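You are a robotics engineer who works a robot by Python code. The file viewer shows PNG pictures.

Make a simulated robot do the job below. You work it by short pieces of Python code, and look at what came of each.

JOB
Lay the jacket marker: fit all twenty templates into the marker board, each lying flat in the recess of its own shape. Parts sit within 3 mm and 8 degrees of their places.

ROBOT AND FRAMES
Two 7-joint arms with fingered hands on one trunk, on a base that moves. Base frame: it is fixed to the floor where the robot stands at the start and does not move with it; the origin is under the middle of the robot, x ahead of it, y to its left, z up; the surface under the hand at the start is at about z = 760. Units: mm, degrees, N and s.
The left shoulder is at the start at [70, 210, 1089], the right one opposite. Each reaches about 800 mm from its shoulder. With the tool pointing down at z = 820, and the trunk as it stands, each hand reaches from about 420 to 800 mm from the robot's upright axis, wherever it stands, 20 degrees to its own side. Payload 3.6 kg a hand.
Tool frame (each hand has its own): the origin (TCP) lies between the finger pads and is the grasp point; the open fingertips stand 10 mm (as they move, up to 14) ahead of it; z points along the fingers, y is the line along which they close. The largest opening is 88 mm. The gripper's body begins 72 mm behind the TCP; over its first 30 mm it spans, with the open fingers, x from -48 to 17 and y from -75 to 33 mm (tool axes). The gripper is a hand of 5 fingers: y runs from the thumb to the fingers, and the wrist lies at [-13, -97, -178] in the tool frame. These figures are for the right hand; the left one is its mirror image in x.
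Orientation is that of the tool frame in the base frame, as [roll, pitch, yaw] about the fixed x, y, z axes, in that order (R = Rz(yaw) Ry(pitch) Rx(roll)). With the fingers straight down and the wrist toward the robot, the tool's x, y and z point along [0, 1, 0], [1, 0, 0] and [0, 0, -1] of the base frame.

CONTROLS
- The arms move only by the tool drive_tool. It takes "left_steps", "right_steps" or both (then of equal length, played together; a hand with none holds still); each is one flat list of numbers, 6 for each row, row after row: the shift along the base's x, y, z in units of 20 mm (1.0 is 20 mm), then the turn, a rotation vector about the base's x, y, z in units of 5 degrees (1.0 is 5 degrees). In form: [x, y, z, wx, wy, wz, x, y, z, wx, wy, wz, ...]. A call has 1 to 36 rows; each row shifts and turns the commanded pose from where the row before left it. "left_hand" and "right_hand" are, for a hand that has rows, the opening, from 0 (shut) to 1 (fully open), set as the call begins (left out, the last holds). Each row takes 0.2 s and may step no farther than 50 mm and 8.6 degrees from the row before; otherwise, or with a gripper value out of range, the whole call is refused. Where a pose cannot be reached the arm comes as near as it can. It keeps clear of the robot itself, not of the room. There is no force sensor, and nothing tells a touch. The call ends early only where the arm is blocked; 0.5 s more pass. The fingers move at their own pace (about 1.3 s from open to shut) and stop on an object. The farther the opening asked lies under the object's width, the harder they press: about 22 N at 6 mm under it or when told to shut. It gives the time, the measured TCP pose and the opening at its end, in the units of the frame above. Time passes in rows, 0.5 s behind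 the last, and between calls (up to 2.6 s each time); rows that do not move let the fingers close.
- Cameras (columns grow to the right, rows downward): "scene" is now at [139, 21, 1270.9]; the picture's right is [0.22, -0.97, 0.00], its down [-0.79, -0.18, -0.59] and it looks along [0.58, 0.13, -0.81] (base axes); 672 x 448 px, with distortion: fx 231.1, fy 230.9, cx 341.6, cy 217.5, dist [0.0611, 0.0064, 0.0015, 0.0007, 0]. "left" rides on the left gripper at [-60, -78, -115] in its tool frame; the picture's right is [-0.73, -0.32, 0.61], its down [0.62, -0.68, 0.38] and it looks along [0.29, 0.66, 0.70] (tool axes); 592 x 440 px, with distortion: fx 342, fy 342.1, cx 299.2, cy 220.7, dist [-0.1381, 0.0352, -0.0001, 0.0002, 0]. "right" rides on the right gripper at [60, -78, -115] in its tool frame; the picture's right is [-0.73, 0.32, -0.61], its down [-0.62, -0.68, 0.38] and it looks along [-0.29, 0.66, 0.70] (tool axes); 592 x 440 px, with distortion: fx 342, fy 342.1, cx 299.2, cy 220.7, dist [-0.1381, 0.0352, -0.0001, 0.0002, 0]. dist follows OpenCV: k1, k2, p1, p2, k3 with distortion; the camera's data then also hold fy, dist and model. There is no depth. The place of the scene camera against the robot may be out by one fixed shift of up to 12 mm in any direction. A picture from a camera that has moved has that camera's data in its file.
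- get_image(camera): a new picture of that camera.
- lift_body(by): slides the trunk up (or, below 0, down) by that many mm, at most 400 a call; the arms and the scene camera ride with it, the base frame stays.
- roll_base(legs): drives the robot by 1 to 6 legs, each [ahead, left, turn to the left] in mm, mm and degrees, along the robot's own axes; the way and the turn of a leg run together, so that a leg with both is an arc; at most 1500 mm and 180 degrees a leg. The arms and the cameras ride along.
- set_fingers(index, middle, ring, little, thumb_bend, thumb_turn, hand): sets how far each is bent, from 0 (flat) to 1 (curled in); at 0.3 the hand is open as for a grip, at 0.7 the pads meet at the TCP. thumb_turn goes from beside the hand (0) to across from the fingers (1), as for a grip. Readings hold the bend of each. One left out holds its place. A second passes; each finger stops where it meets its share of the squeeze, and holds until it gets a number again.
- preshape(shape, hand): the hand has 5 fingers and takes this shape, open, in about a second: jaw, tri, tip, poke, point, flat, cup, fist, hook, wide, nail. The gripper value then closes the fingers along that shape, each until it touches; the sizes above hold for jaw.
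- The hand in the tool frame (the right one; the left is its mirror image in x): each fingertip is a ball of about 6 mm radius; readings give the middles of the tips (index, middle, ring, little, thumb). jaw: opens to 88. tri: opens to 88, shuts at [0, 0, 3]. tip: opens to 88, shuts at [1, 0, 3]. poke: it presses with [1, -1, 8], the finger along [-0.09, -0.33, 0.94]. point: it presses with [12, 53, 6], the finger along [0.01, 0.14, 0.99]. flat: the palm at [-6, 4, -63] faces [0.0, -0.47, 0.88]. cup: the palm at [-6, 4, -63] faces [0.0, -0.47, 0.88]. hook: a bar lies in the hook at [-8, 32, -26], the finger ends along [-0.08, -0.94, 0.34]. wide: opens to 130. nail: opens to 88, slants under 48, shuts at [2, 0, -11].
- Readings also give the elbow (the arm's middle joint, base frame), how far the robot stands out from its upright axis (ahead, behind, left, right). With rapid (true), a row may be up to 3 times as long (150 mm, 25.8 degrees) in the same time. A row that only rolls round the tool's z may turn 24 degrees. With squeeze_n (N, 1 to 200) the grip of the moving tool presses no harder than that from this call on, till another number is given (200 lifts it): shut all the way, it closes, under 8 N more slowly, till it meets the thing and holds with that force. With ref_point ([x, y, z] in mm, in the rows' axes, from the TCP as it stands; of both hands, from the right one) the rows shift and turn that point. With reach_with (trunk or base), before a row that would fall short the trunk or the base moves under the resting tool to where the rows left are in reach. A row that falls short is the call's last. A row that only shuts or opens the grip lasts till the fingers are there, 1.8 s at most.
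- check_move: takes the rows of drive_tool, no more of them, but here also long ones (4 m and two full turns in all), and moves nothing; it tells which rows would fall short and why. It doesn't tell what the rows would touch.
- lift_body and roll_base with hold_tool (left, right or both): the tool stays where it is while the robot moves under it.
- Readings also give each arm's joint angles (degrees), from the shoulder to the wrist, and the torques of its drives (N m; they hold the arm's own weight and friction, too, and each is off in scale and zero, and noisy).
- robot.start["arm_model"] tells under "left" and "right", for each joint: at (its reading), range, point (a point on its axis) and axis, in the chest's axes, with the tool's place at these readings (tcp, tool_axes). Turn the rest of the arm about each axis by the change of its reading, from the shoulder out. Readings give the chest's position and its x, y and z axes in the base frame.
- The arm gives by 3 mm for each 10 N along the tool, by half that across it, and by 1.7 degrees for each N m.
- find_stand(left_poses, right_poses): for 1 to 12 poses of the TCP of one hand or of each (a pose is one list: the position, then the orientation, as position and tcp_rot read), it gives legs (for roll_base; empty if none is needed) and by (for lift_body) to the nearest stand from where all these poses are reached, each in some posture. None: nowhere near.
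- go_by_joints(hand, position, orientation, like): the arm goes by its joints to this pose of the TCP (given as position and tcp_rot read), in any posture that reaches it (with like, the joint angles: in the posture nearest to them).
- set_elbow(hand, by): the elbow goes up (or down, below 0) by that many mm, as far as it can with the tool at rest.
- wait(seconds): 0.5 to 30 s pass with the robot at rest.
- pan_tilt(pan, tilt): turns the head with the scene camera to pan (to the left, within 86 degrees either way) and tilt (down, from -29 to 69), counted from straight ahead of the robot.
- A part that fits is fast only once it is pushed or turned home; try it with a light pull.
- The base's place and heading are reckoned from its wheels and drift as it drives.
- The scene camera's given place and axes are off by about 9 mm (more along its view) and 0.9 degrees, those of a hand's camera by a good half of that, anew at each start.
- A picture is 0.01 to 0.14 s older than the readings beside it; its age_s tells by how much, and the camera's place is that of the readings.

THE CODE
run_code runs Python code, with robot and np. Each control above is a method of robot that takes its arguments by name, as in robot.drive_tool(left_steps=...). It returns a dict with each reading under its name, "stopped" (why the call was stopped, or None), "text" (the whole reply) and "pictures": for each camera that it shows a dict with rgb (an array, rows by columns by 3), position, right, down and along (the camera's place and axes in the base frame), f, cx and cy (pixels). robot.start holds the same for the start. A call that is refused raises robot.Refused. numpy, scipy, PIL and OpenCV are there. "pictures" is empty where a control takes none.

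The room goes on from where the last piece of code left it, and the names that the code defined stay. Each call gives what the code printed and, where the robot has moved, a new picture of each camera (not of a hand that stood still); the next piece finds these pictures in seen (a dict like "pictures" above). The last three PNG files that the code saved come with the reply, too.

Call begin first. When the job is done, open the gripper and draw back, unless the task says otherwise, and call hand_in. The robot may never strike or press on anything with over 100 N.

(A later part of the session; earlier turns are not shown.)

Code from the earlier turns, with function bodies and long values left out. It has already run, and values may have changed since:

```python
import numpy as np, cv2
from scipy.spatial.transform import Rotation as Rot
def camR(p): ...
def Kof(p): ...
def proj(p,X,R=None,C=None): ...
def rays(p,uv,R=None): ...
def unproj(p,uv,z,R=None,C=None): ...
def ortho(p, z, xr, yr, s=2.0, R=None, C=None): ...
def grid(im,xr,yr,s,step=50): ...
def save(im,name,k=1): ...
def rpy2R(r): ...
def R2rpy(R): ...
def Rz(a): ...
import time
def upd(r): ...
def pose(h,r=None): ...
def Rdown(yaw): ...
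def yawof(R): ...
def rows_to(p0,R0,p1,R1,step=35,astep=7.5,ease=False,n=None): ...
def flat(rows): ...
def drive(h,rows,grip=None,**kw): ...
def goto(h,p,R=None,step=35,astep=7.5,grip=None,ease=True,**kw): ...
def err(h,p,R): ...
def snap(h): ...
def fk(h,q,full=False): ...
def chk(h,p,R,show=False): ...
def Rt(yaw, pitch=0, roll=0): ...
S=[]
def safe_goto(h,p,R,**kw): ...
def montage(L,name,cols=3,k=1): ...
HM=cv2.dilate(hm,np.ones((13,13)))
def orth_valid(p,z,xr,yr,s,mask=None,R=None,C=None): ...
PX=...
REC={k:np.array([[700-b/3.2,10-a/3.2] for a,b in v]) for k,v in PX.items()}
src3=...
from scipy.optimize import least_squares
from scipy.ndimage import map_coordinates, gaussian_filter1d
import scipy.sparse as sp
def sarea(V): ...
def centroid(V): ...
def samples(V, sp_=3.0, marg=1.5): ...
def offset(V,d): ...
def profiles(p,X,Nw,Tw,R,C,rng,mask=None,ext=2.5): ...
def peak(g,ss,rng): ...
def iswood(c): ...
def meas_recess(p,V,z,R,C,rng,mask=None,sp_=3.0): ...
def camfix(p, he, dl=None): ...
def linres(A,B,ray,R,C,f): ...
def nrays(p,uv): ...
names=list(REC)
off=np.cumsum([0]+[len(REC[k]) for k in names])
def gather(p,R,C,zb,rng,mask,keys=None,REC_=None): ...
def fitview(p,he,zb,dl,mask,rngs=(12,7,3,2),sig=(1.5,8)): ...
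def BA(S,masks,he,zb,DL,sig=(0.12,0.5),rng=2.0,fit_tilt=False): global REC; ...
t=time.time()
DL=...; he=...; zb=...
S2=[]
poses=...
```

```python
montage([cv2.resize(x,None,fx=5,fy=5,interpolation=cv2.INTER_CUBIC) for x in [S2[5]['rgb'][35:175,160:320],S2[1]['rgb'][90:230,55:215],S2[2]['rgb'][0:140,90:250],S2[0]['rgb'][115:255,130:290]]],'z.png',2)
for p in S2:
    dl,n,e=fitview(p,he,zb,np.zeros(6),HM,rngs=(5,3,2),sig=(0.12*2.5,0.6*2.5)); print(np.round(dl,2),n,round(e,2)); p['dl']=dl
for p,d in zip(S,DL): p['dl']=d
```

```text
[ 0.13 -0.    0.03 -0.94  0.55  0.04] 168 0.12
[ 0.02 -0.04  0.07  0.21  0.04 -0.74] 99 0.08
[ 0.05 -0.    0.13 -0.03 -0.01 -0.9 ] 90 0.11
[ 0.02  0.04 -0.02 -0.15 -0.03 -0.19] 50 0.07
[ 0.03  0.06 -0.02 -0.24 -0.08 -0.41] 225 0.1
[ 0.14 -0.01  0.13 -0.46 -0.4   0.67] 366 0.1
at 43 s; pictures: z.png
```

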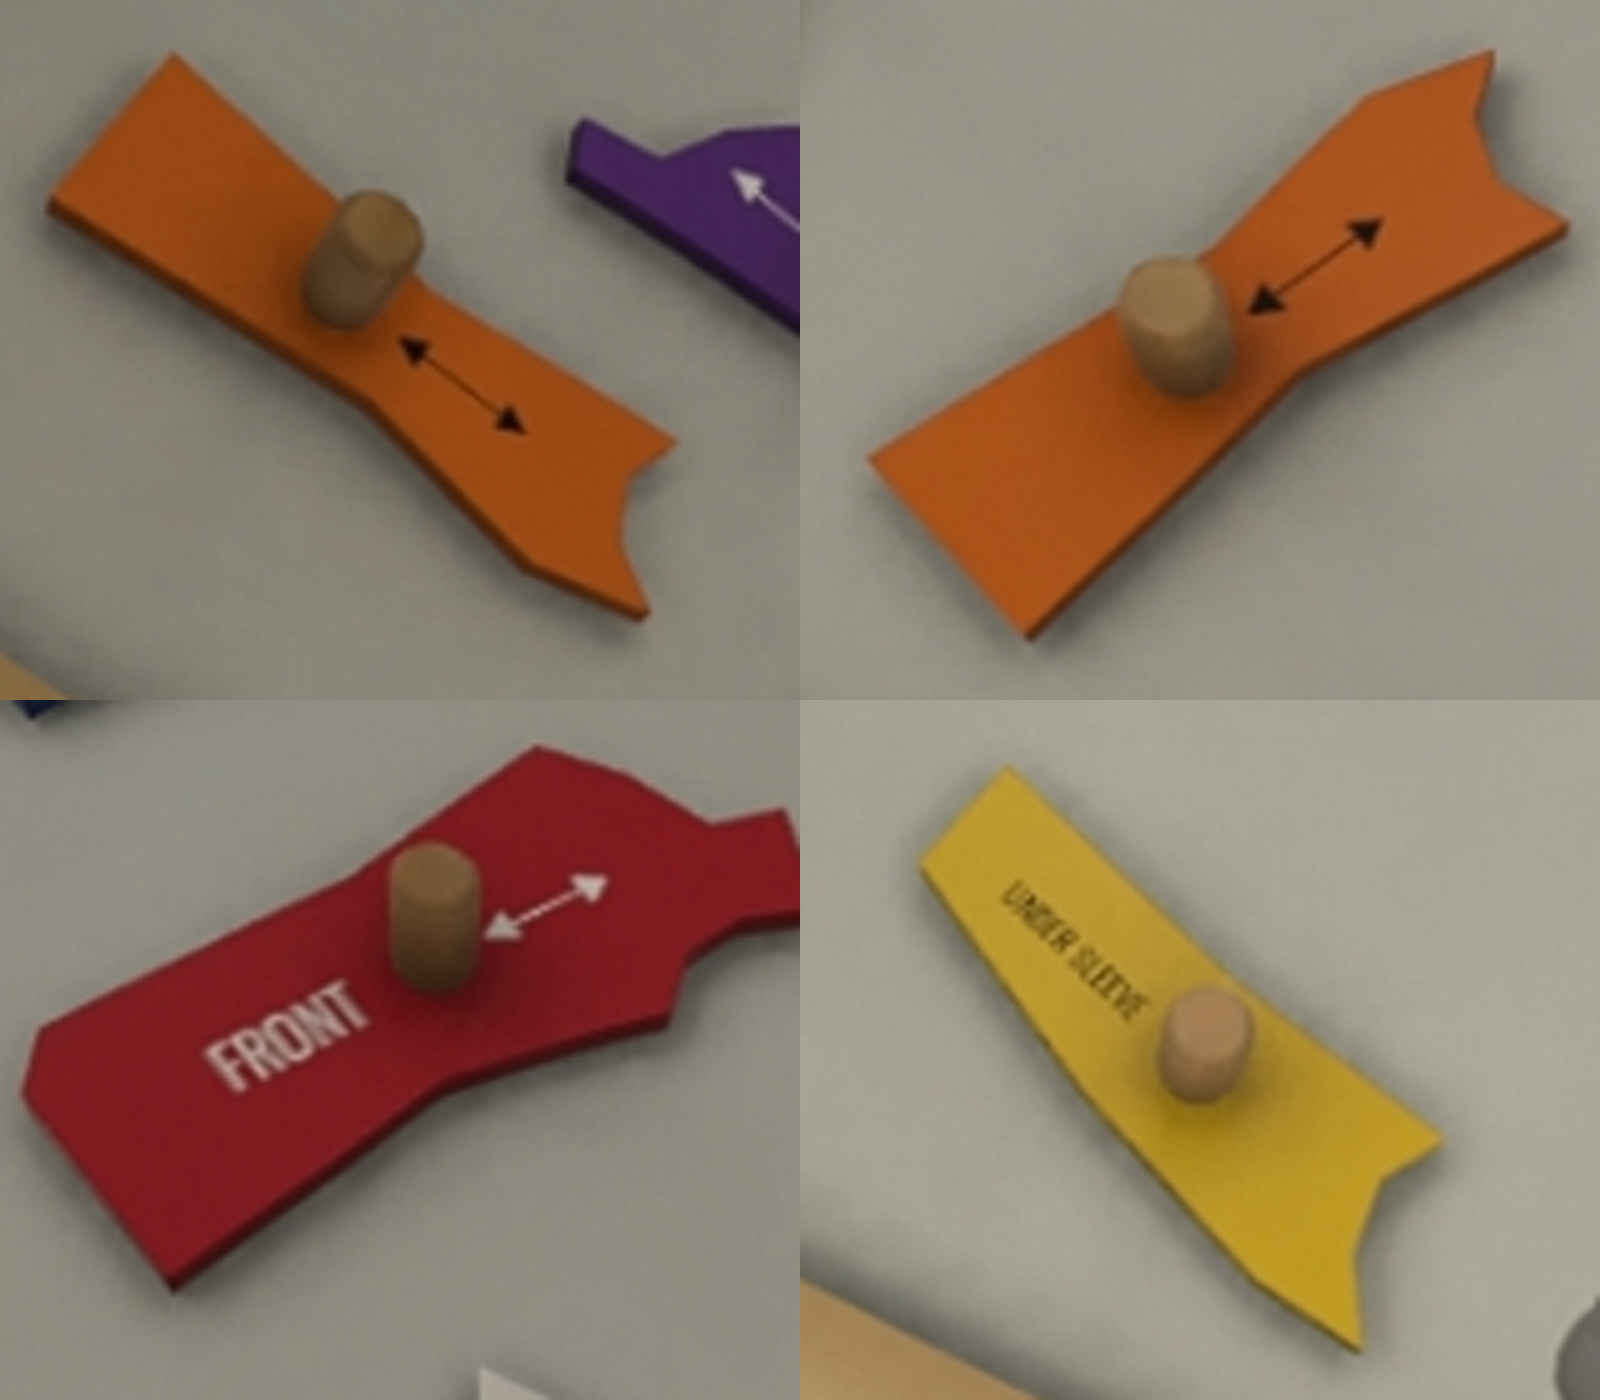

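```python
src4=r'''
PAR=dict(clr=1.5,th=5.0,kh=21.0,kr=7.0,zt=765.0)
KNOB={}
def pmodel(k,clr=None):
    V=REC[k]; c=centroid(V)
    return offset(V-c,-(PAR['clr'] if clr is None else clr))
def knob_xy(k): return KNOB.get(k,centroid(pmodel(k)))
def place(V,Rp,tp,z=0): return np.c_[V,np.full(len(V),z)]@Rp.T+tp
def knob_pts(k,r,z0,z1):
    a=np.linspace(0,2*np.pi,24,endpoint=False); c=knob_xy(k)
    ring=np.c_[c[0]+r*np.cos(a),c[1]+r*np.sin(a)]
    return np.r_[np.c_[ring,np.full(24,z0)],np.c_[ring,np.full(24,z1)]]
def fillpoly(shape,uv):
    m=np.zeros(shape[:2],np.uint8); cv2.fillPoly(m,[np.round(np.clip(uv,-3000,3000)*8).astype(np.int32)],1,shift=3); return m
def knob_mask(p,k,Rp,tp,R,C,r=9.5):
    uv=proj(p,knob_pts(k,r,0,PAR['kh']+2)@Rp.T+tp,R,C)
    return fillpoly(p['rgb'].shape,cv2.convexHull(uv.astype(np.float32))[:,0])
def densify(V,st=4):
    E,T,N=samples(V,st,0.01); return V[E]+(np.roll(V,-1,0)-V)[E]*T[:,None]
def topcolor(p,k,Rp,tp,R,C,mask):
    m=fillpoly(p['rgb'].shape,proj(p,place(densify(offset(pmodel(k),-2)),Rp,tp),R,C))
    m[knob_mask(p,k,Rp,tp,R,C,11)>0]=0
    if mask is not None: m[mask>0]=0
    if m.sum()<10: return None
    return np.median(p['rgb'][m>0].astype(float),0)
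def meas_piece(p,k,Rp,tp,R,C,rng,mask=None,sp_=2.0,bottom=False,col=None):
    V=pmodel(k); E,T,N=samples(V,sp_,1.2); W=np.roll(V,-1,0)
    X=place(V[E]+(W-V)[E]*T[:,None],Rp,tp); Nw=np.c_[N,0*T]@Rp.T; Tw=np.c_[-N[:,1],N[:,0],0*T]@Rp.T
    m=knob_mask(p,k,Rp,tp,R,C)
    if mask is not None: m=m|mask
    c=topcolor(p,k,Rp,tp,R,C,mask) if col is None else col
    if c is None: return E[:0],T[:0],np.zeros((0,2))
    Xb=X-PAR['th']*Rp[:,2]
    uv,n,ok,ss,pr,sc=profiles(p,Xb if bottom else X,Nw,Tw,R,C,rng,m,ext=3.0)
    wall=((proj(p,Xb,R,C)-proj(p,X,R,C))*n).sum(1)
    i=np.arange(len(E))
    if bottom:
        g=gaussian_filter1d(pr.sum(2),1.5,axis=1,order=1)*4
        s,b,good,j=peak(g,ss,rng); ok&=good&(b>25)&(wall>2.5)
        return E[ok],T[ok],(uv+s[:,None]*n)[ok]
    # local inside colour (shading differs along the plate)
    ci=pr[:,:4].mean(1); cn=np.linalg.norm(c)
    gain=(ci@c)/(c@c); simil=np.linalg.norm(ci-gain[:,None]*c,axis=1)
    okc=(gain>0.7)&(gain<1.25)&(simil<8+0.06*cn)
    ci=np.where(okc[:,None],ci,c)
    d=np.linalg.norm(pr-ci[:,None,:],axis=2)
    d=np.where((wall>0.4)[:,None],np.minimum(d,0.5*cn),d)
    g=gaussian_filter1d(d,1.5,axis=1,order=1)*4
    g=np.where(np.maximum.accumulate(d,axis=1)>d+25,0,g)
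    s,b,good,j=peak(g,ss,rng)
    inn=d[i,np.clip(j-9,0,len(ss)-1)]
    ok&=good&(b>7)&(inn<12+0.1*cn)&(sc>0.4)&((wall<0.4)|(wall>1.8))
    if rng<=3: ok&=okc
    return E[ok],T[ok],(uv+s[:,None]*n)[ok]
def pres(k,Rp,tp,E,ry,R,C,f,clr=None,z=0):
    V=place(pmodel(k,clr),Rp,tp,z)
    return linres(V[E],V[(E+1)%len(V)],ry,R,C,f)
def cam(p): return camfix(p,HE[p['cam']],p.get('dl'))
def draw(p,items,R=None,C=None,k=3,box=None):
    if R is None: R,C=cam(p)
    im=cv2.resize(p['rgb'],None,fx=k,fy=k,interpolation=cv2.INTER_CUBIC)
    for X,col,mode in items:
        uv=(proj(p,X,R,C) if X.shape[1]==3 else X); uv=uv[uv[:,0]>-5000]; uv=(uv+.5)*k-.5
        if len(uv)==0: continue
        if mode=='l': cv2.polylines(im,[np.round(uv*8).astype(np.int32)],True,col,1,cv2.LINE_AA,3)
        else:
            for q in uv: cv2.circle(im,(int(round(q[0])),int(round(q[1]))),1,col,-1)
    if box is not None: im=im[max(0,int(box[1]*k)):int(box[3]*k),max(0,int(box[0]*k)):int(box[2]*k)]
    return im
def init_piece(p,keys,xy,mask=None,rad=85,search=14,col=None,z=None):
    R,C=cam(p); s=1.5; z=PAR['zt'] if z is None else z
    xr=(xy[0]-rad-search,xy[0]+rad+search); yr=(xy[1]-rad-search,xy[1]+rad+search)
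    o=ortho(p,z,xr,yr,s,R,C).astype(float); v=orth_valid(p,z,xr,yr,s,mask,R,C)
    c=np.array(col if col is not None else COL[keys[0].rstrip('AB')],float)
    g=np.clip((o@c)/(c@c),*GAIN.get(keys[0].rstrip('AB'),(0.75,1.3))); d=np.linalg.norm(o-g[...,None]*c,axis=2)
    tol=TOL.get(keys[0].rstrip('AB'),28)
    sim=np.where(v,np.where(d<tol,1.,-1.),0).astype(np.float32)
    out=[]; n=int(2*rad*s)
    for k in keys:
        best=(-1e9,)
        V=pmodel(k)
        for th in np.arange(-180,180,2.0):
            W=V@Rz(th)[:2,:2].T
            T=fillpoly((n,n),np.c_[(rad-W[:,1])*s-.5,(rad-W[:,0])*s-.5]).astype(np.float32)
            r=cv2.matchTemplate(sim,T,cv2.TM_CCORR); a,b=np.unravel_index(r.argmax(),r.shape)
            if r[a,b]>best[0]: best=(r[a,b],k,xr[1]-rad-a/s,yr[1]-rad-b/s,th,r[a,b]/T.sum())
        out.append(best)
    return sorted(out,key=lambda b:-b[0])
COL=dict(front=(130,25,35),orange=(165,78,22),yellow=(185,155,40),green=(35,95,50),teal=(25,108,108),back=(28,52,125),facing=(75,35,108),pink=(175,90,120),brown=(75,42,25),white=(175,166,155),grey=(88,88,88))
TOL=dict(white=9,grey=9,brown=14); GAIN=dict(white=(0.85,1.25),grey=(0.7,1.25))
def fit_flat(views,k,x,masks,rngs=(6,3,2),fitz=False):
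    x=np.array(x,float)
    for rng in rngs:
        M=[]
        for p,m in zip(views,masks):
            R,C=cam(p); E,T,uv=meas_piece(p,k,Rz(x[2]),np.r_[x[:2],x[3]],R,C,rng,m); M.append((p,R,C,E,nrays(p,uv)))
        x0=x.copy()
        f=lambda x: np.concatenate([pres(k,Rz(x[2]),np.r_[x[:2],x[3]],E,ry,R,C,p['f']) for p,R,C,E,ry in M]+[(x-x0)[:3]*0.01,[(x[3]-x0[3])*(0.02 if fitz else 100)]])
        o=least_squares(f,x,loss='soft_l1',f_scale=0.3); x=o.x
    return x,len(o.fun)-4,float(np.mean(np.minimum(np.abs(o.fun[:-4]),2))) if len(o.fun)>4 else 9
'''
open('pie.py','w').write(src4); exec(src4)
HE={'right':he,'left':np.zeros(6)}
PC={}
for nm,vi,xy in [('orange',5,(325,38)),('orange',1,(697,-143)),('front',2,(750,65)),('yellow',0,(700,-370)),('white',2,(690,-40)),('pink',1,(730,-235)),('facing',3,(570,108)),('facing',4,(385,112)),('brown',3,(430,38))]:
    keys=[k for k in names if k.rstrip('AB')==nm]
    b=init_piece(S2[vi],keys,xy,HM)
    for bb in b:
        x,n,e=fit_flat([S2[vi]],bb[1],[bb[2],bb[3],bb[4],765],[HM])
        print(bb[1],np.round(bb[2:],2),np.round(x,1),n,round(e,2))
        if bb is b[0]: PC[bb[1]]=x
```

```text
orangeB [325.    49.33   0.     0.8 ] [3.241e+02 4.890e+01 7.000e-01 7.650e+02] 62 0.29
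orangeA [322.33  49.33   0.     0.74] [321.1  49.5  -1.6 765. ] 63 0.94
orangeA [ 703.   -140.33  170.      0.81] [ 702.1 -140.4  170.2  765. ] 60 0.31
orangeB [ 703.   -140.33   -8.      0.75] [ 702.1 -140.8   -7.8  765. ] 58 0.32
frontA [ 7.4733e+02  6.3670e+01 -4.0000e+00  7.4000e-01] [748.8  63.3  -2.8 765. ] 94 0.56
frontB [ 7.4667e+02  6.4330e+01 -1.8000e+02  5.9000e-01] [ 742.5   64.3 -182.5  765. ] 53 0.76
yellowB [ 6.96e+02 -3.56e+02 -1.06e+02  6.30e-01] [ 698.6 -349.  -106.2  765. ] 47 0.29
yellowA [ 6.9667e+02 -3.5600e+02  7.0000e+01  5.7000e-01] [ 698.2 -361.6   69.6  765. ] 25 0.81
white [ 6.9133e+02 -3.8000e+01 -5.4000e+01  4.8000e-01] [692.5 -36.1 -52.7 765. ] 43 0.27
pinkA [ 7.3067e+02 -2.2967e+02  3.0000e+01  5.7000e-01] [ 732.1 -230.8   30.6  765. ] 16 0.38
pinkB [ 7.3067e+02 -2.2900e+02 -1.5200e+02  5.7000e-01] [ 732.2 -230.8 -149.3  765. ] 17 0.39
facingB [ 5.7267e+02  1.0667e+02 -2.0000e+00  5.7000e-01] [573.6 108.5  -1.8 765. ] 58 0.26
facingA [ 5.7600e+02  1.0467e+02 -1.8000e+02  3.9000e-01] [ 574.7  105.5 -179.6  765. ] 39 0.24
facingA [ 389.    121.33 -180.      0.6 ] [ 387.3  120.7 -180.5  765. ] 88 0.53
facingB [389.   123.33  -2.     0.41] [394.1 124.8  -3.4 765. ] 67 0.57
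brownA [437.33  46.   -98.     0.46] [ 435.7   46.  -102.9  765. ] 22 0.48
brownB [ 4.3733e+02  4.6000e+01 -9.8000e+01  3.5000e-01] [436.3  47.1 -99.3 765. ] 15 0.33
at 43 s; pictures: none, as the robot has not moved
```

```python
np.set_printoptions(suppress=True,precision=2,linewidth=150)
def showp(p,k,Rp,tp,mask=None,kk=4,rng=2,pad=14):
    R,C=cam(p); X=place(pmodel(k),Rp,tp); uv=proj(p,X,R,C)
    E,T,u=meas_piece(p,k,Rp,tp,R,C,rng,mask); E,T,ub=meas_piece(p,k,Rp,tp,R,C,rng+1,mask,bottom=True)
    kp=knob_pts(k,PAR['kr'],0,PAR['kh'])@Rp.T+tp
    b=np.r_[uv.min(0)-pad,uv.max(0)+pad]
    return draw(p,[(X,(0,255,255),'l'),(u,(255,255,0),'p'),(ub,(255,0,255),'p'),(kp[:24],(0,255,0),'l'),(kp[24:],(0,255,0),'l')],k=kk,box=b)
def flatpose(x): return Rz(x[2]),np.r_[x[:2],x[3]]
montage([showp(S2[vi],k,*flatpose(PC[k]),HM,5) for vi,k in [(5,'orangeB'),(1,'orangeA'),(2,'frontA'),(0,'yellowB')]],'z.png',2)
```

```text
at 43 s; pictures: z.png
```

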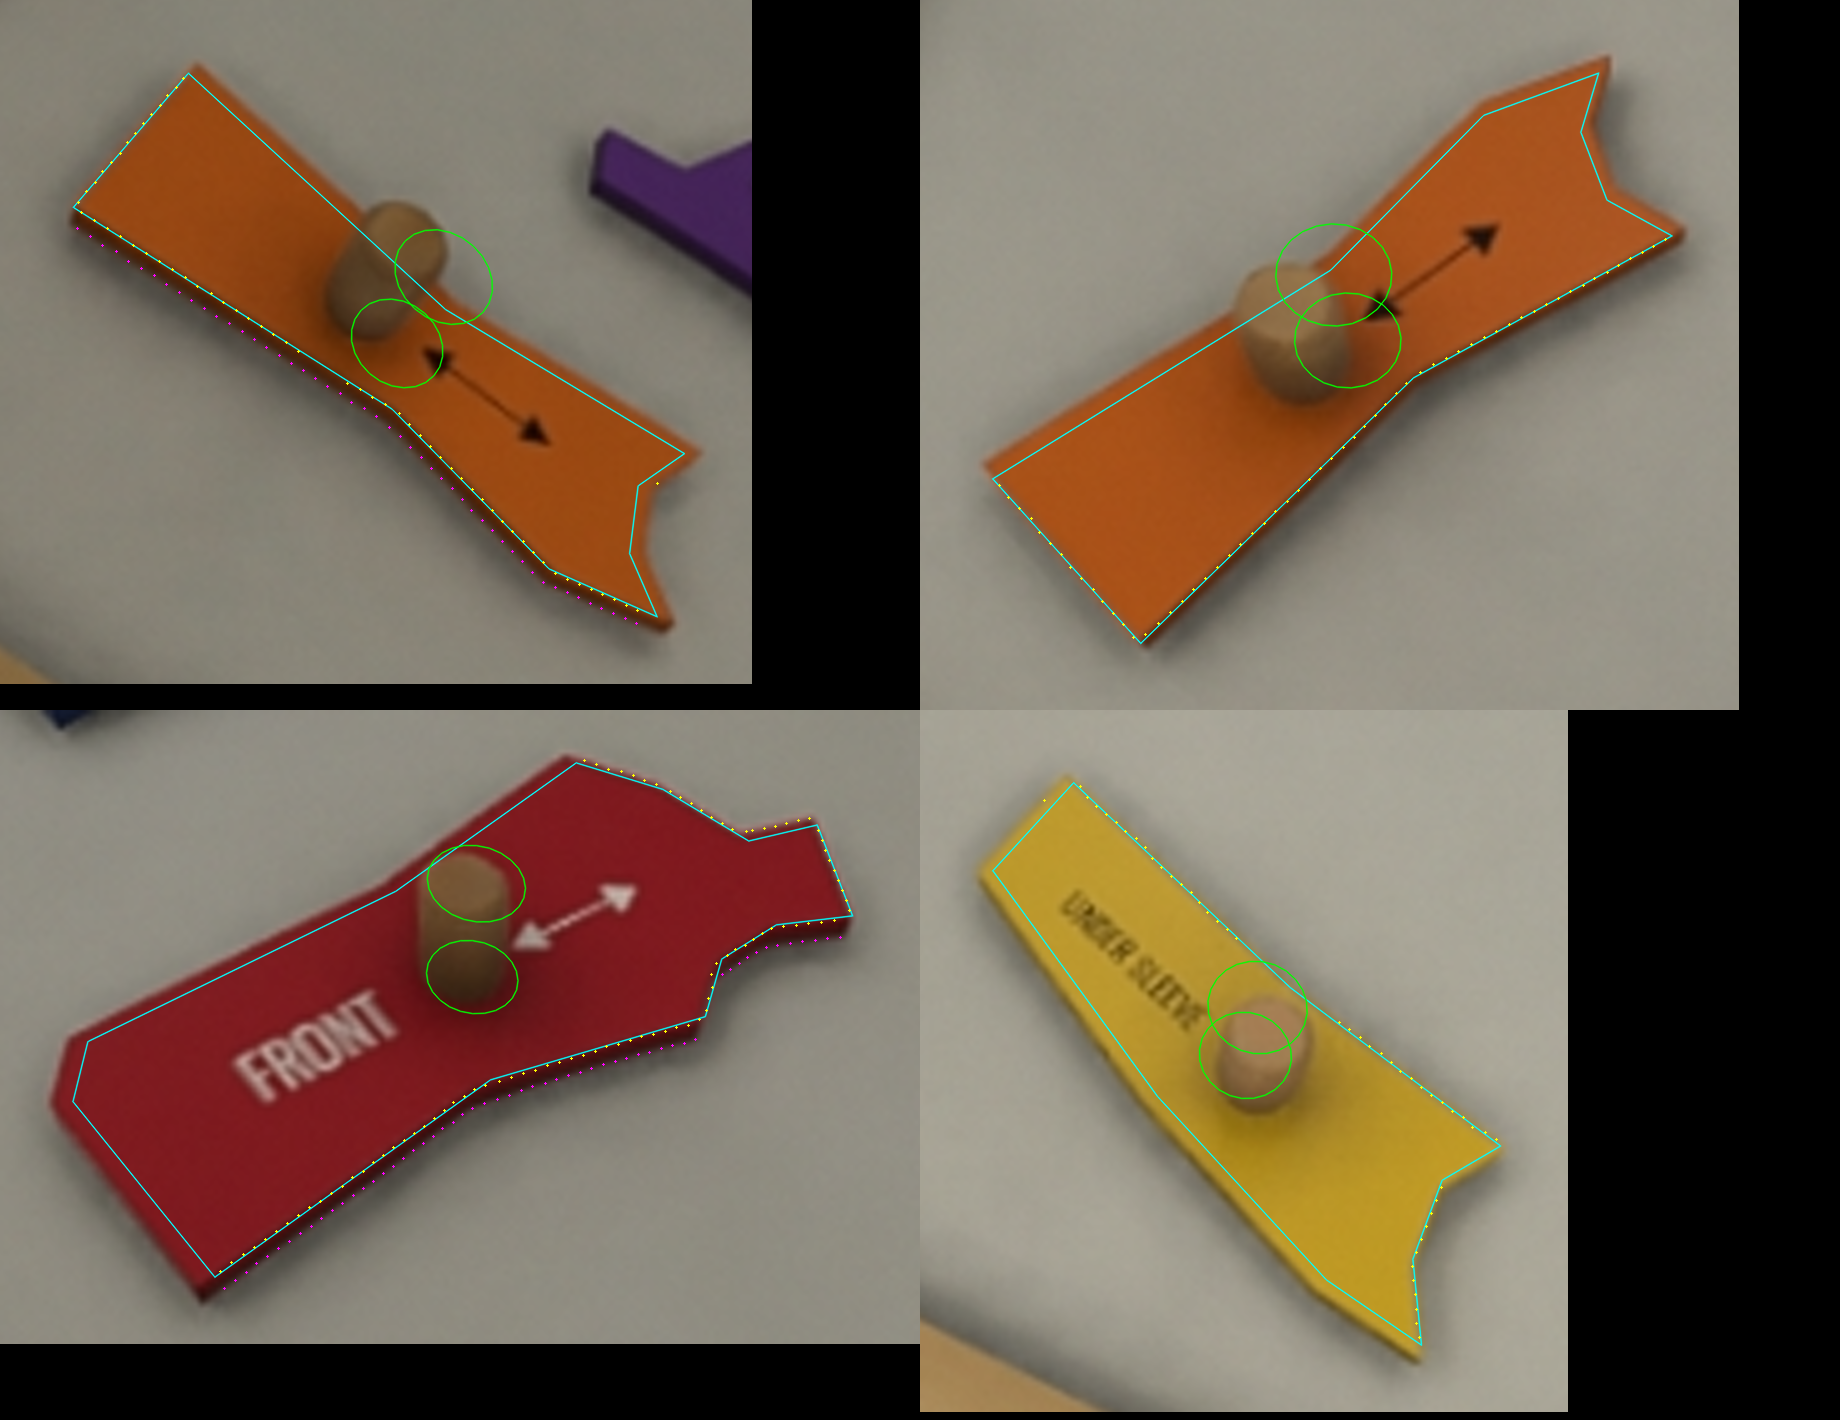

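```python
ALL=S+S2
def fit_geom(k,x,views,rngs=(5,3,2,2)):
    y=np.r_[x,PAR['clr'],PAR['th']]; keep=dict(PAR)
    for rng in rngs:
        PAR['clr']=y[4];PAR['th']=y[5]; M=[]
        for p in views:
            R,C=cam(p)
            if np.linalg.norm(C-np.r_[y[:2],y[3]])>380: continue
            for bt in (False,True):
                E,T,uv=meas_piece(p,k,*flatpose(y),R,C,rng,HM,bottom=bt)
                if len(E)>8: M.append((p,R,C,E,nrays(p,uv),bt))
        y0=y.copy()
        f=lambda y: np.concatenate([pres(k,*flatpose(y),E,ry,R,C,p['f'],y[4],-y[5] if bt else 0) for p,R,C,E,ry,bt in M]+[(y-y0)*.01])
        o=least_squares(f,y,loss='soft_l1',f_scale=0.3); y=o.x
    PAR.update(keep)
    return y,len(M),len(o.fun),np.median(np.abs(o.fun))
PAR['clr']=0.8
for k in PC:
    y,nv,n,e=fit_geom(k,PC[k],ALL); print(k,y,nv,n,round(e,2)); PC[k]=y[:4]
```

```text
orangeB [325.09  50.05   0.5  765.02   0.41   4.54] 7 343 0.17
orangeA [ 703.32 -139.68  169.83  765.27    0.39    4.8 ] 9 306 0.15
frontA [746.67  63.1   -2.85 766.65   0.51   4.58] 2 197 0.08
yellowB [ 697.77 -348.36 -106.16  764.99    0.39    4.74] 10 536 0.13
white [691.58 -38.42 -53.21 765.43   0.45   5.  ] 3 183 0.11
pinkA [ 731.06 -230.69   30.09  765.04    0.35    4.79] 8 159 0.14
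facingB [573.11 107.37  -1.79 765.85   0.67   5.  ] 1 70 0.06
facingA [ 389.    121.37 -180.71  765.85    0.54    4.79] 6 493 0.19
brownA [437.18  46.28 -98.88 765.08   0.45   4.73] 6 146 0.12
at 43 s; pictures: none, as the robot has not moved
```

```python
PAR.update(clr=0.42,th=4.8,zt=765.1)
# recess depth: wall (brown) to floor (navy) edge
res=[]
for p in ALL:
    R,C=cam(p)
    for k in names:
        V=REC[k];E,T,N=samples(V,4,4);W=np.roll(V,-1,0)
        X=np.c_[V[E]+(W-V)[E]*T[:,None],np.full(len(E),zb)];Nw=np.c_[N,0*T];Tw=np.c_[-N[:,1],N[:,0],0*T]
        Xb=X-[0,0,4.0]
        uv,n,ok,ss,pr,sc=profiles(p,Xb,Nw,Tw,R,C,2,HM)
        wall=((proj(p,X,R,C)-uv)*n).sum(1)
        g=gaussian_filter1d(pr[...,0]-pr[...,2],1.5,axis=1,order=1)*4
        s_,b,good,j=peak(g,ss,1.8); ok&=good&(wall>3.6)
        res+=list((4.0*(wall-s_)/wall)[ok])
print('depth',len(res),np.percentile(res,[10,25,50,75,90]))
src5=r'''
def knob_model(kx,ky,r,h,ch=1.0):
    a=np.linspace(0,2*np.pi,40,endpoint=False); o=[]
    for rr,z in ((r,0),(r,h-ch),(r-ch,h)): o.append(np.c_[kx+rr*np.cos(a),ky+rr*np.sin(a),np.full(40,z)])
    return np.vstack(o)
def knob_sil(p,y,Rp,tp,R,C):
    uv=proj(p,knob_model(*y)@Rp.T+tp,R,C); return uv
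def knob_meas(p,y,Rp,tp,R,C,rng,mask):
    uv=knob_sil(p,y,Rp,tp,R,C)
    H=cv2.convexHull(uv.astype(np.float32))[:,0].astype(float)
    L=np.r_[0,np.cumsum(np.linalg.norm(np.roll(H,-1,0)-H,axis=1))]; t=np.linspace(0,L[-1],60,endpoint=False)
    i=np.searchsorted(L,t,'right')-1; D=(np.roll(H,-1,0)-H)[i]; D/=np.linalg.norm(D,axis=1)[:,None]
    q=H[i]+D*(t-L[i])[:,None]; n=np.c_[D[:,1],-D[:,0]]; n*=np.sign(((q-H.mean(0))*n).sum(1))[:,None]
    Hh,W=p['rgb'].shape[:2]; ok=(q[:,0]>8)&(q[:,0]<W-9)&(q[:,1]>8)&(q[:,1]<Hh-9)
    if mask is not None:
        ii=np.clip(np.round(q).astype(int),0,[W-1,Hh-1]); ok&=mask[ii[:,1],ii[:,0]]==0
    ss=np.arange(-rng-2.5,rng+2.51,.25); Q=(q[:,None]+ss[None,:,None]*n[:,None]).astype(np.float32)
    pr=cv2.remap(p['rgb'].astype(np.float32),Q[...,0],Q[...,1],cv2.INTER_CUBIC)
    ch=pr/np.maximum(pr.sum(2,keepdims=True),1)
    d=np.minimum(np.linalg.norm(ch-KCH,axis=2),0.10)*600
    g=gaussian_filter1d(d,2,axis=1,order=1)*4
    s,b,good,j=peak(g,ss,rng); ok&=good&(b>5)
    return (q+s[:,None]*n)[ok],n[ok]
KCH=np.array([0.455,0.34,0.205])
def knob_init(p,k,Rp,tp,mask,span=14):
    R,C=cam(p); im=p['rgb'].astype(float); ch=im/np.maximum(im.sum(2,keepdims=True),1)
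    sim=np.clip(1-np.linalg.norm(ch-KCH,axis=2)/0.05,-1,1)
    if mask is not None: sim[mask>0]=0
    c=centroid(pmodel(k)); best=(-1e9,)
    for dx in np.arange(-span,span+.1,1):
        for dy in np.arange(-span,span+.1,1):
            uv=knob_sil(p,(c[0]+dx,c[1]+dy,PAR['kr'],PAR['kh']),Rp,tp,R,C)
            o=np.floor(uv.min(0)).astype(int)-1; e=np.ceil(uv.max(0)).astype(int)+2
            if o.min()<0 or e[0]>im.shape[1] or e[1]>im.shape[0]: continue
            m=fillpoly((e[1]-o[1],e[0]-o[0]),cv2.convexHull((uv-o).astype(np.float32))[:,0])
            sc=(sim[o[1]:e[1],o[0]:e[0]]*m).sum()/m.sum()
            if sc>best[0]: best=(sc,c[0]+dx,c[1]+dy)
    return best
def knob_fit(items,y,free=False,rngs=(4,2.5,2)):
    y=np.array(y,float)
    for rng in rngs:
        M=[]
        for p,Rp,tp,m in items:
            R,C=cam(p); q,n=knob_meas(p,y,Rp,tp,R,C,rng,m)
            if len(q)>10: M.append((p,Rp,tp,R,C,q,n))
        y0=y.copy(); w=np.r_[.02,.02,[.02,.02] if free else [50,50]]
        f=lambda y: np.concatenate([(knob_sil(p,y,Rp,tp,R,C)@n.T).max(0)-(q*n).sum(1) for p,Rp,tp,R,C,q,n in M]+[(y-y0)*w])
        o=least_squares(f,y,loss='soft_l1',f_scale=0.4); y=o.x
    return y,len(o.fun)-4,float(np.median(np.abs(o.fun)))
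'''
open('kn.py','w').write(src5); exec(src5)
PAR.update(kr=6.3,kh=20)
ims=[]
for vi,k in [(5,'orangeB'),(1,'orangeA'),(2,'frontA'),(0,'yellowB'),(2,'white'),(1,'pinkA'),(3,'facingB'),(4,'facingA'),(3,'brownA')]:
    fp=flatpose(PC[k]); b=knob_init(S2[vi],k,*fp,HM)
    its=[(p,*fp,HM) for p in ALL if np.linalg.norm(cam(p)[1]-fp[1])<340]
    y,n,e=knob_fit(its,[b[1],b[2],6.3,20],True); print(k,np.array(b),y,n,round(e,2)); KNOB[k]=y[:2]
    p=S2[vi]; uv=knob_sil(p,y,*fp,*cam(p)); c=uv.mean(0)
    ims.append(draw(p,[(cv2.convexHull(uv.astype(np.float32))[:,0],(0,255,0),'l')],k=7,box=np.r_[c-28,c+28]))
montage(ims,'z.png',3)
```

```text
code16:15: RuntimeWarning: divide by zero encountered in divide
  res+=list((4.0*(wall-s_)/wall)[ok])
depth 67 [3.42 3.58 3.78 3.95 4.04]
orangeB [ 0.25 -9.1  -0.01] [-8.63  0.01  5.77 19.81] 118 0.29
orangeA [0.21 8.1  0.01] [ 7.69  1.22  5.56 20.79] 172 0.61
frontA [0.13 0.95 2.02] [ 1.1   2.12  5.89 17.85] 60 0.17
yellowB [0.46 2.95 0.99] [ 3.83  0.8   5.61 19.72] 157 0.56
white [0.32 2.06 2.01] [ 1.83  0.89  5.78 19.81] 120 0.26
pinkA [ 0.4  -0.03 -0.  ] [-0.03 -0.34  5.77 20.06] 209 0.42
facingB [ 0.1  -7.99 -2.04] [-6.14 -1.2   5.73 16.35] 60 0.15
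facingA [ 0.19  7.99 -1.04] [ 7.32 -1.81  5.43 19.22] 120 0.32
brownA [ 0.62  0.   -1.02] [ 0.2  -0.6   6.72 19.01] 120 0.44
at 43 s; pictures: z.png
```

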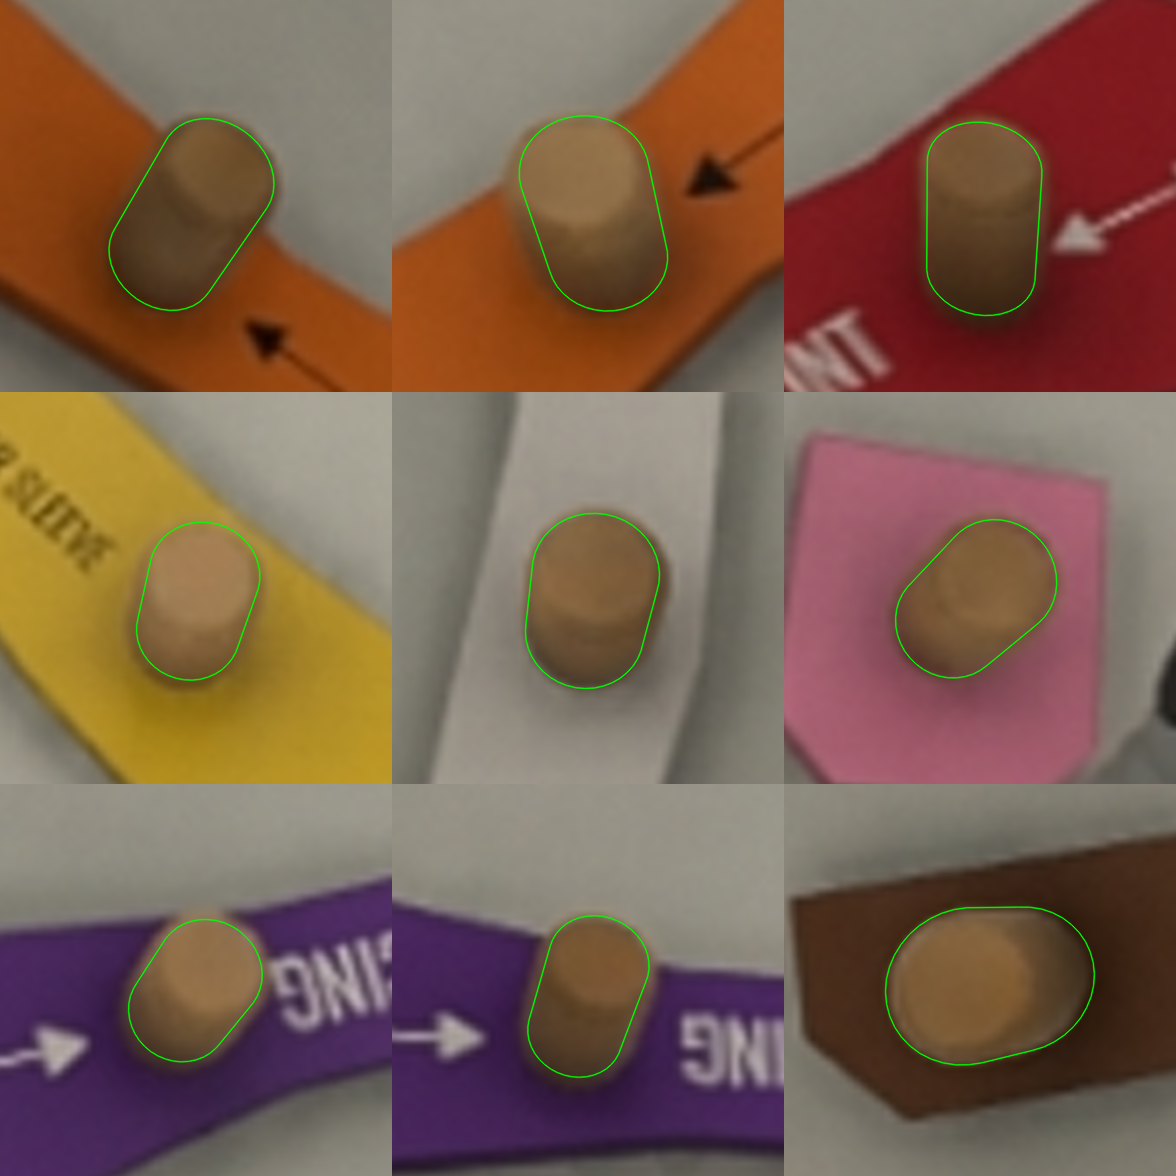

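```python
PAR.update(kr=6.0,kh=20.0)
for k in names: print(k,centroid(REC[k]),end='; ')
print()
def knob_world(k,x): return (Rz(x[2])@np.r_[knob_xy(k),0])[:2]+x[:2]
def toolpose(p):
    # true tool pose implied by the (refined) camera pose
    R,C=cam(p); Rn,Cn=MNT[p['cam']]
    Rh,Ch=camfix(dict(right=Rn[:,0],down=Rn[:,1],along=Rn[:,2],position=Cn),HE[p['cam']])
    Rt_=R@Rh.T; return C-Rt_@Ch,Rt_
MNT={}
for h in ('right','left'):
    p=robot.start['pictures'][h]; t_,R_=pose(h,robot.start); MNT[h]=(R_.T@camR(p),R_.T@(p['position']-t_))
a=[]
for p in ALL:
    t_,R_=pose('right',p['read']); a.append(np.r_[R_.T@(p['position']-t_),np.degrees(Rot.from_matrix(R_.T@camR(p)).as_rotvec())])
a=np.array(a); print(a.mean(0),a.std(0))
MNT['right']=(Rot.from_rotvec(np.radians(a.mean(0)[3:])).as_matrix(),a.mean(0)[:3])
kw=knob_world('orangeB',PC['orangeB']); print(kw)
r=safe_goto('right',[kw[0],kw[1],825],Rt(80))
def look(h='right',mask=None,rngs=(5,3,2)):
    p=snap(h); dl,n,e=fitview(p,HE[h],zb,np.zeros(6),HM if mask is None else mask,rngs=rngs,sig=(0.3,1.5)); p['dl']=dl; p['n']=n;p['e']=e
    return p
def rep(p):
    t_,R_=toolpose(p); t0,R0=pose(p['cam']); print('vis',t_,R2rpy(R_),'read',t0,R2rpy(R0),p['n'],round(p['e'],2))
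print(r['right_joint angles'])
p=look(); rep(p)
```

```text
frontA [515.42 -51.64]; frontB [ 405.94 -344.51]; tealA [533.39 -96.57]; tealB [ 387.39 -293.36]; greenA [ 531.22 -149.64]; greenB [ 389.97 -244.01]; yellowA [ 535.85 -199.45]; yellowB [370.76 -57.7 ]; backA [ 541.77 -241.56]; backB [ 373.9  -100.06]; orangeA [ 549.42 -289.27]; orangeB [ 376.56 -148.32]; facingA [ 549.16 -329.66]; facingB [ 385.31 -187.69]; white [ 543.94 -407.95]; grey [ 433.56 -406.65]; pinkA [ 486.39 -386.96]; pinkB [ 377.82 -446.38]; brownA [ 490.47 -431.06]; brownB [ 373.8  -402.21]; 
[  60.4   -77.71 -115.38  -39.36   45.61  136.06] [1.28 0.62 1.   0.11 0.08 0.07]
[316.46  49.99]
[91.5, 27.4, -110.5, 130.8, 55.5, -42.0, 37.1]
vis [318.29  48.32 823.91] [179.99  -0.02 170.04] read [317.3  48.1 824.3] [180.   -0.1 170.1] 0 0.0
at 45 s; pictures: scene, right
```

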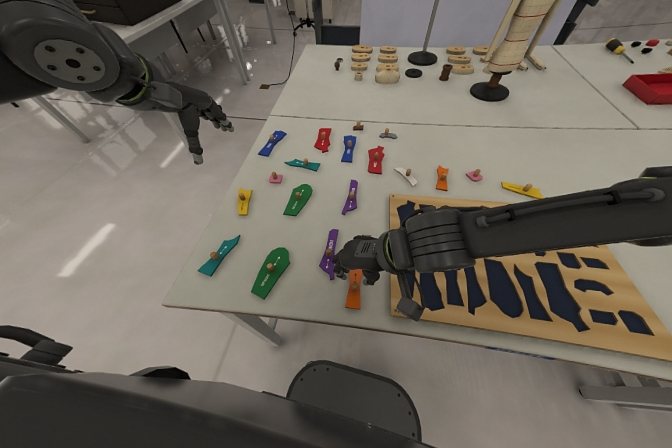

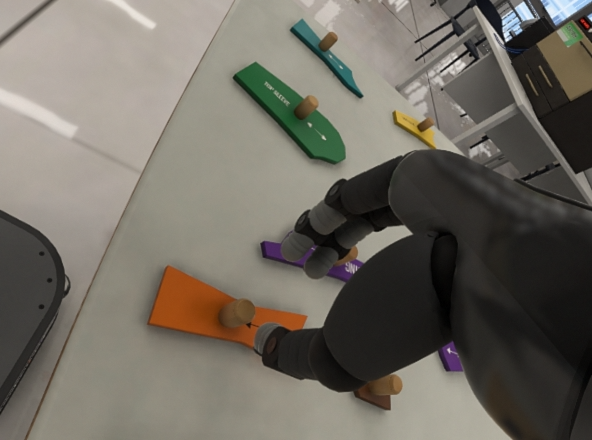

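```python
def relfit(p,k,x,mask):
    x2,n,e=fit_flat([p],k,x,[mask],rngs=(6,3,2),fitz=True)
    return x2,n,e
def test(lbl):
    p=snap('right'); x2,n,e=relfit(p,'orangeB',PC['orangeB'],HM); t_,R_=toolpose(p)
    d=x2-PC['orangeB']
    print(lbl,'read',pose('right')[0],'cam',t_,round(yawof(R_),2),'vis',t_-d[[0,1,3]],round(yawof(R_)-d[2],2),n,round(e,2))
test('now')
upd(robot.wait(seconds=1)); test('wait')
upd(robot.wait(seconds=1)); test('wait')
for i in range(2): drive('right',[[0]*6]); test('zero')
for i in range(4): drive('right',[[0.5/20,0,0,0,0,0],[0]*6]); test('+x.5')
for i in range(3): drive('right',[[-0.5/20,0,0,0,0,0],[0]*6]); test('-x.5')
for i in range(4): drive('right',[[0,0.5/20,0,0,0,0],[0]*6]); test('+y.5')
for i in range(3): drive('right',[[0,0,0,0,0,0.3/5],[0]*6]); test('+yaw.3')
```

```text
now read [317.3  48.1 824.3] cam [318.29  48.32 823.91] 80.04 vis [318.04  48.43 823.62] 79.99 70 0.11
wait read [317.4  48.1 824.3] cam [318.38  48.28 823.84] 80.02 vis [318.14  48.44 823.46] 79.97 71 0.1
wait read [317.4  48.1 824.3] cam [318.37  48.28 823.83] 80.03 vis [318.14  48.45 823.43] 79.97 71 0.11
zero read [317.4  48.1 824.3] cam [318.37  48.29 823.83] 80.03 vis [318.12  48.42 823.52] 79.96 71 0.1
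zero read [317.4  48.1 824.3] cam [318.37  48.28 823.83] 80.03 vis [318.13  48.44 823.46] 79.97 71 0.12
+x.5 read [317.8  48.4 824.5] cam [319.81  48.1  825.33] 80.11 vis [319.26  48.28 824.11] 80.01 73 0.15
+x.5 read [318.   48.9 824.1] cam [320.59  48.11 824.44] 80.02 vis [319.37  48.88 823.56] 79.97 73 0.15
+x.5 read [317.9  48.9 824.1] cam [320.56  48.13 824.43] 80.04 vis [319.26  48.93 823.6 ] 79.95 71 0.14
+x.5 read [318.1  48.6 824.6] cam [320.67  47.74 824.95] 80.03 vis [319.43  48.55 824.2 ] 79.97 75 0.13
-x.5 read [318.1  48.6 824.6] cam [320.78  47.74 824.94] 80.03 vis [319.48  48.56 824.05] 79.94 74 0.12
-x.5 read [318.1  48.6 824.6] cam [320.67  47.74 824.95] 80.03 vis [319.47  48.58 824.02] 79.96 73 0.11
-x.5 read [318.5  47.9 824. ] cam [318.56  48.3  824.39] 80.05 vis [318.57  48.81 823.62] 79.97 73 0.16
+y.5 read [318.3  48.  824. ] cam [318.44  48.31 824.38] 80.06 vis [318.34  48.87 823.69] 79.97 72 0.14
+y.5 read [316.   50.  823.5] cam [317.33  50.78 824.85] 80.18 vis [317.46  49.58 823.29] 79.95 67 0.1
+y.5 read [316.6  49.2 823.8] cam [316.24  50.34 823.33] 80.13 vis [317.76  50.36 823.22] 79.99 63 0.12
+y.5 read [316.4  49.3 823.8] cam [316.12  50.46 823.33] 80.14 vis [317.71  50.43 823.17] 80.01 63 0.12
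+yaw.3 read [316.7  49.5 823.8] cam [317.16  50.9  823.79] 80.58 vis [317.99  50.61 822.94] 80.46 67 0.12
+yaw.3 read [315.9  50.8 824.5] cam [317.17  51.44 824.32] 80.6 vis [317.96  51.22 823.67] 80.52 64 0.12
+yaw.3 read [316.1  50.4 825. ] cam [318.63  50.15 825.01] 81.08 vis [318.12  50.97 824.18] 80.96 67 0.12
at 55 s; pictures: scene
```

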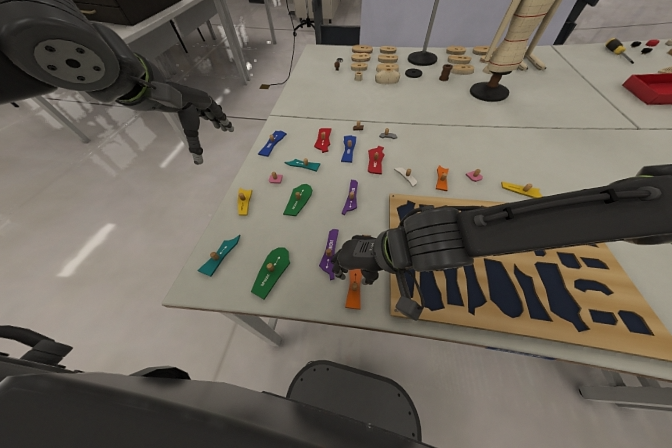

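```python
def rel(h,d=(0,0,0),w=(0,0,0),n=None,step=20,astep=5,grip=None,tail=1,**kw):
    d=np.array(d,float);w=np.array(w,float)
    if n is None: n=int(max(1,np.ceil(np.linalg.norm(d)/step),np.ceil(np.linalg.norm(w)/astep)))
    return drive(h,[list(np.r_[d/20/n,w/5/n])]*n+[[0]*6]*tail,grip,**kw)
def knob_err(k,x,mask=None):
    p=snap('right'); x2,n,e=fit_flat([p],k,x,[HM if mask is None else mask],rngs=(8,4,2),fitz=True); t_,R_=toolpose(p)
    kb=np.r_[knob_world(k,x2),x2[3]]
    return p,x2,R_.T@(kb-t_),n,e
p,x2,kt,n,e=knob_err('orangeB',PC['orangeB']); print(kt)
R_=toolpose(p)[1]
rel('right',R_@(kt-[0,0.5,35]))
p,x2,kt,n,e=knob_err('orangeB',PC['orangeB']); print(kt,n,e)
rel('right',R_@(kt-[0,0.5,14]),step=8)
p,x2,kt,n,e=knob_err('orangeB',PC['orangeB']); print(kt,n,e,x2,pose('right')[0])
save(showp(p,'orangeB',*flatpose(x2),HM,3,pad=60),'z.png')
```

```text
[ 1.75 -1.25 59.16]
[-0.96 -0.02 34.14] 61 0.10575403139248243
[ 0.12  1.47 14.82] 50 0.11383837854440668 [324.54  48.95   0.54 765.94] [315.2  48.6 781.7]
at 57 s; pictures: scene, right, z.png
```

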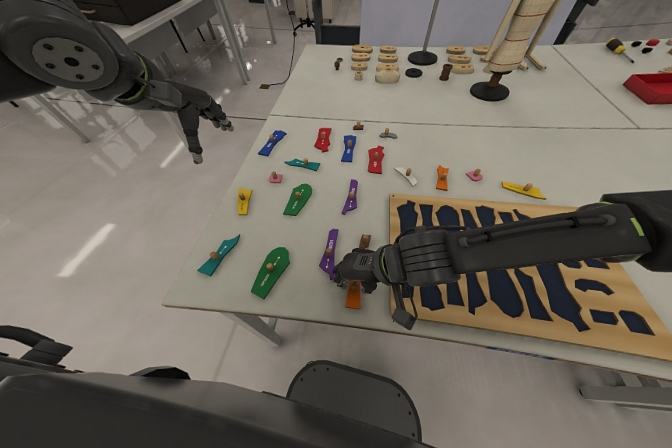

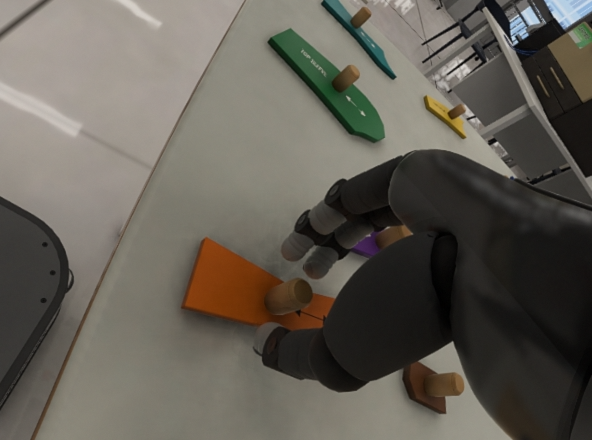

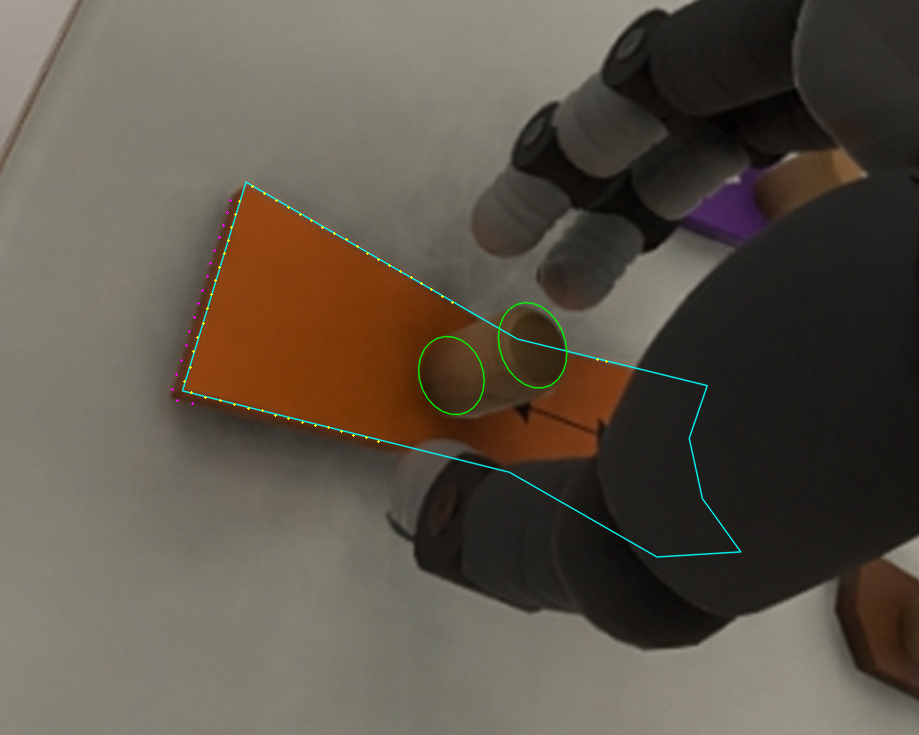

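```python
r=drive('right',[[0]*6]*2,grip=0.0,squeeze_n=10)
print(r['time'],r['right_gripper_width'],r['right_fingertips'],r['right_bend'])
p=snap('right'); pg=p
save(p['rgb'][170:400,150:400],'z.png',4)
```

```text
59.1 7.9 [[7.9, 6.0, 2.8], [-6.8, 8.1, 2.9], [-21.5, -6.1, -50.1], [-29.8, -6.6, -55.7], [1.3, -10.3, 1.9]] [0.69, 0.68, 0.98, 0.99, 0.64, 1.0]
at 59 s; pictures: scene, right, z.png
```

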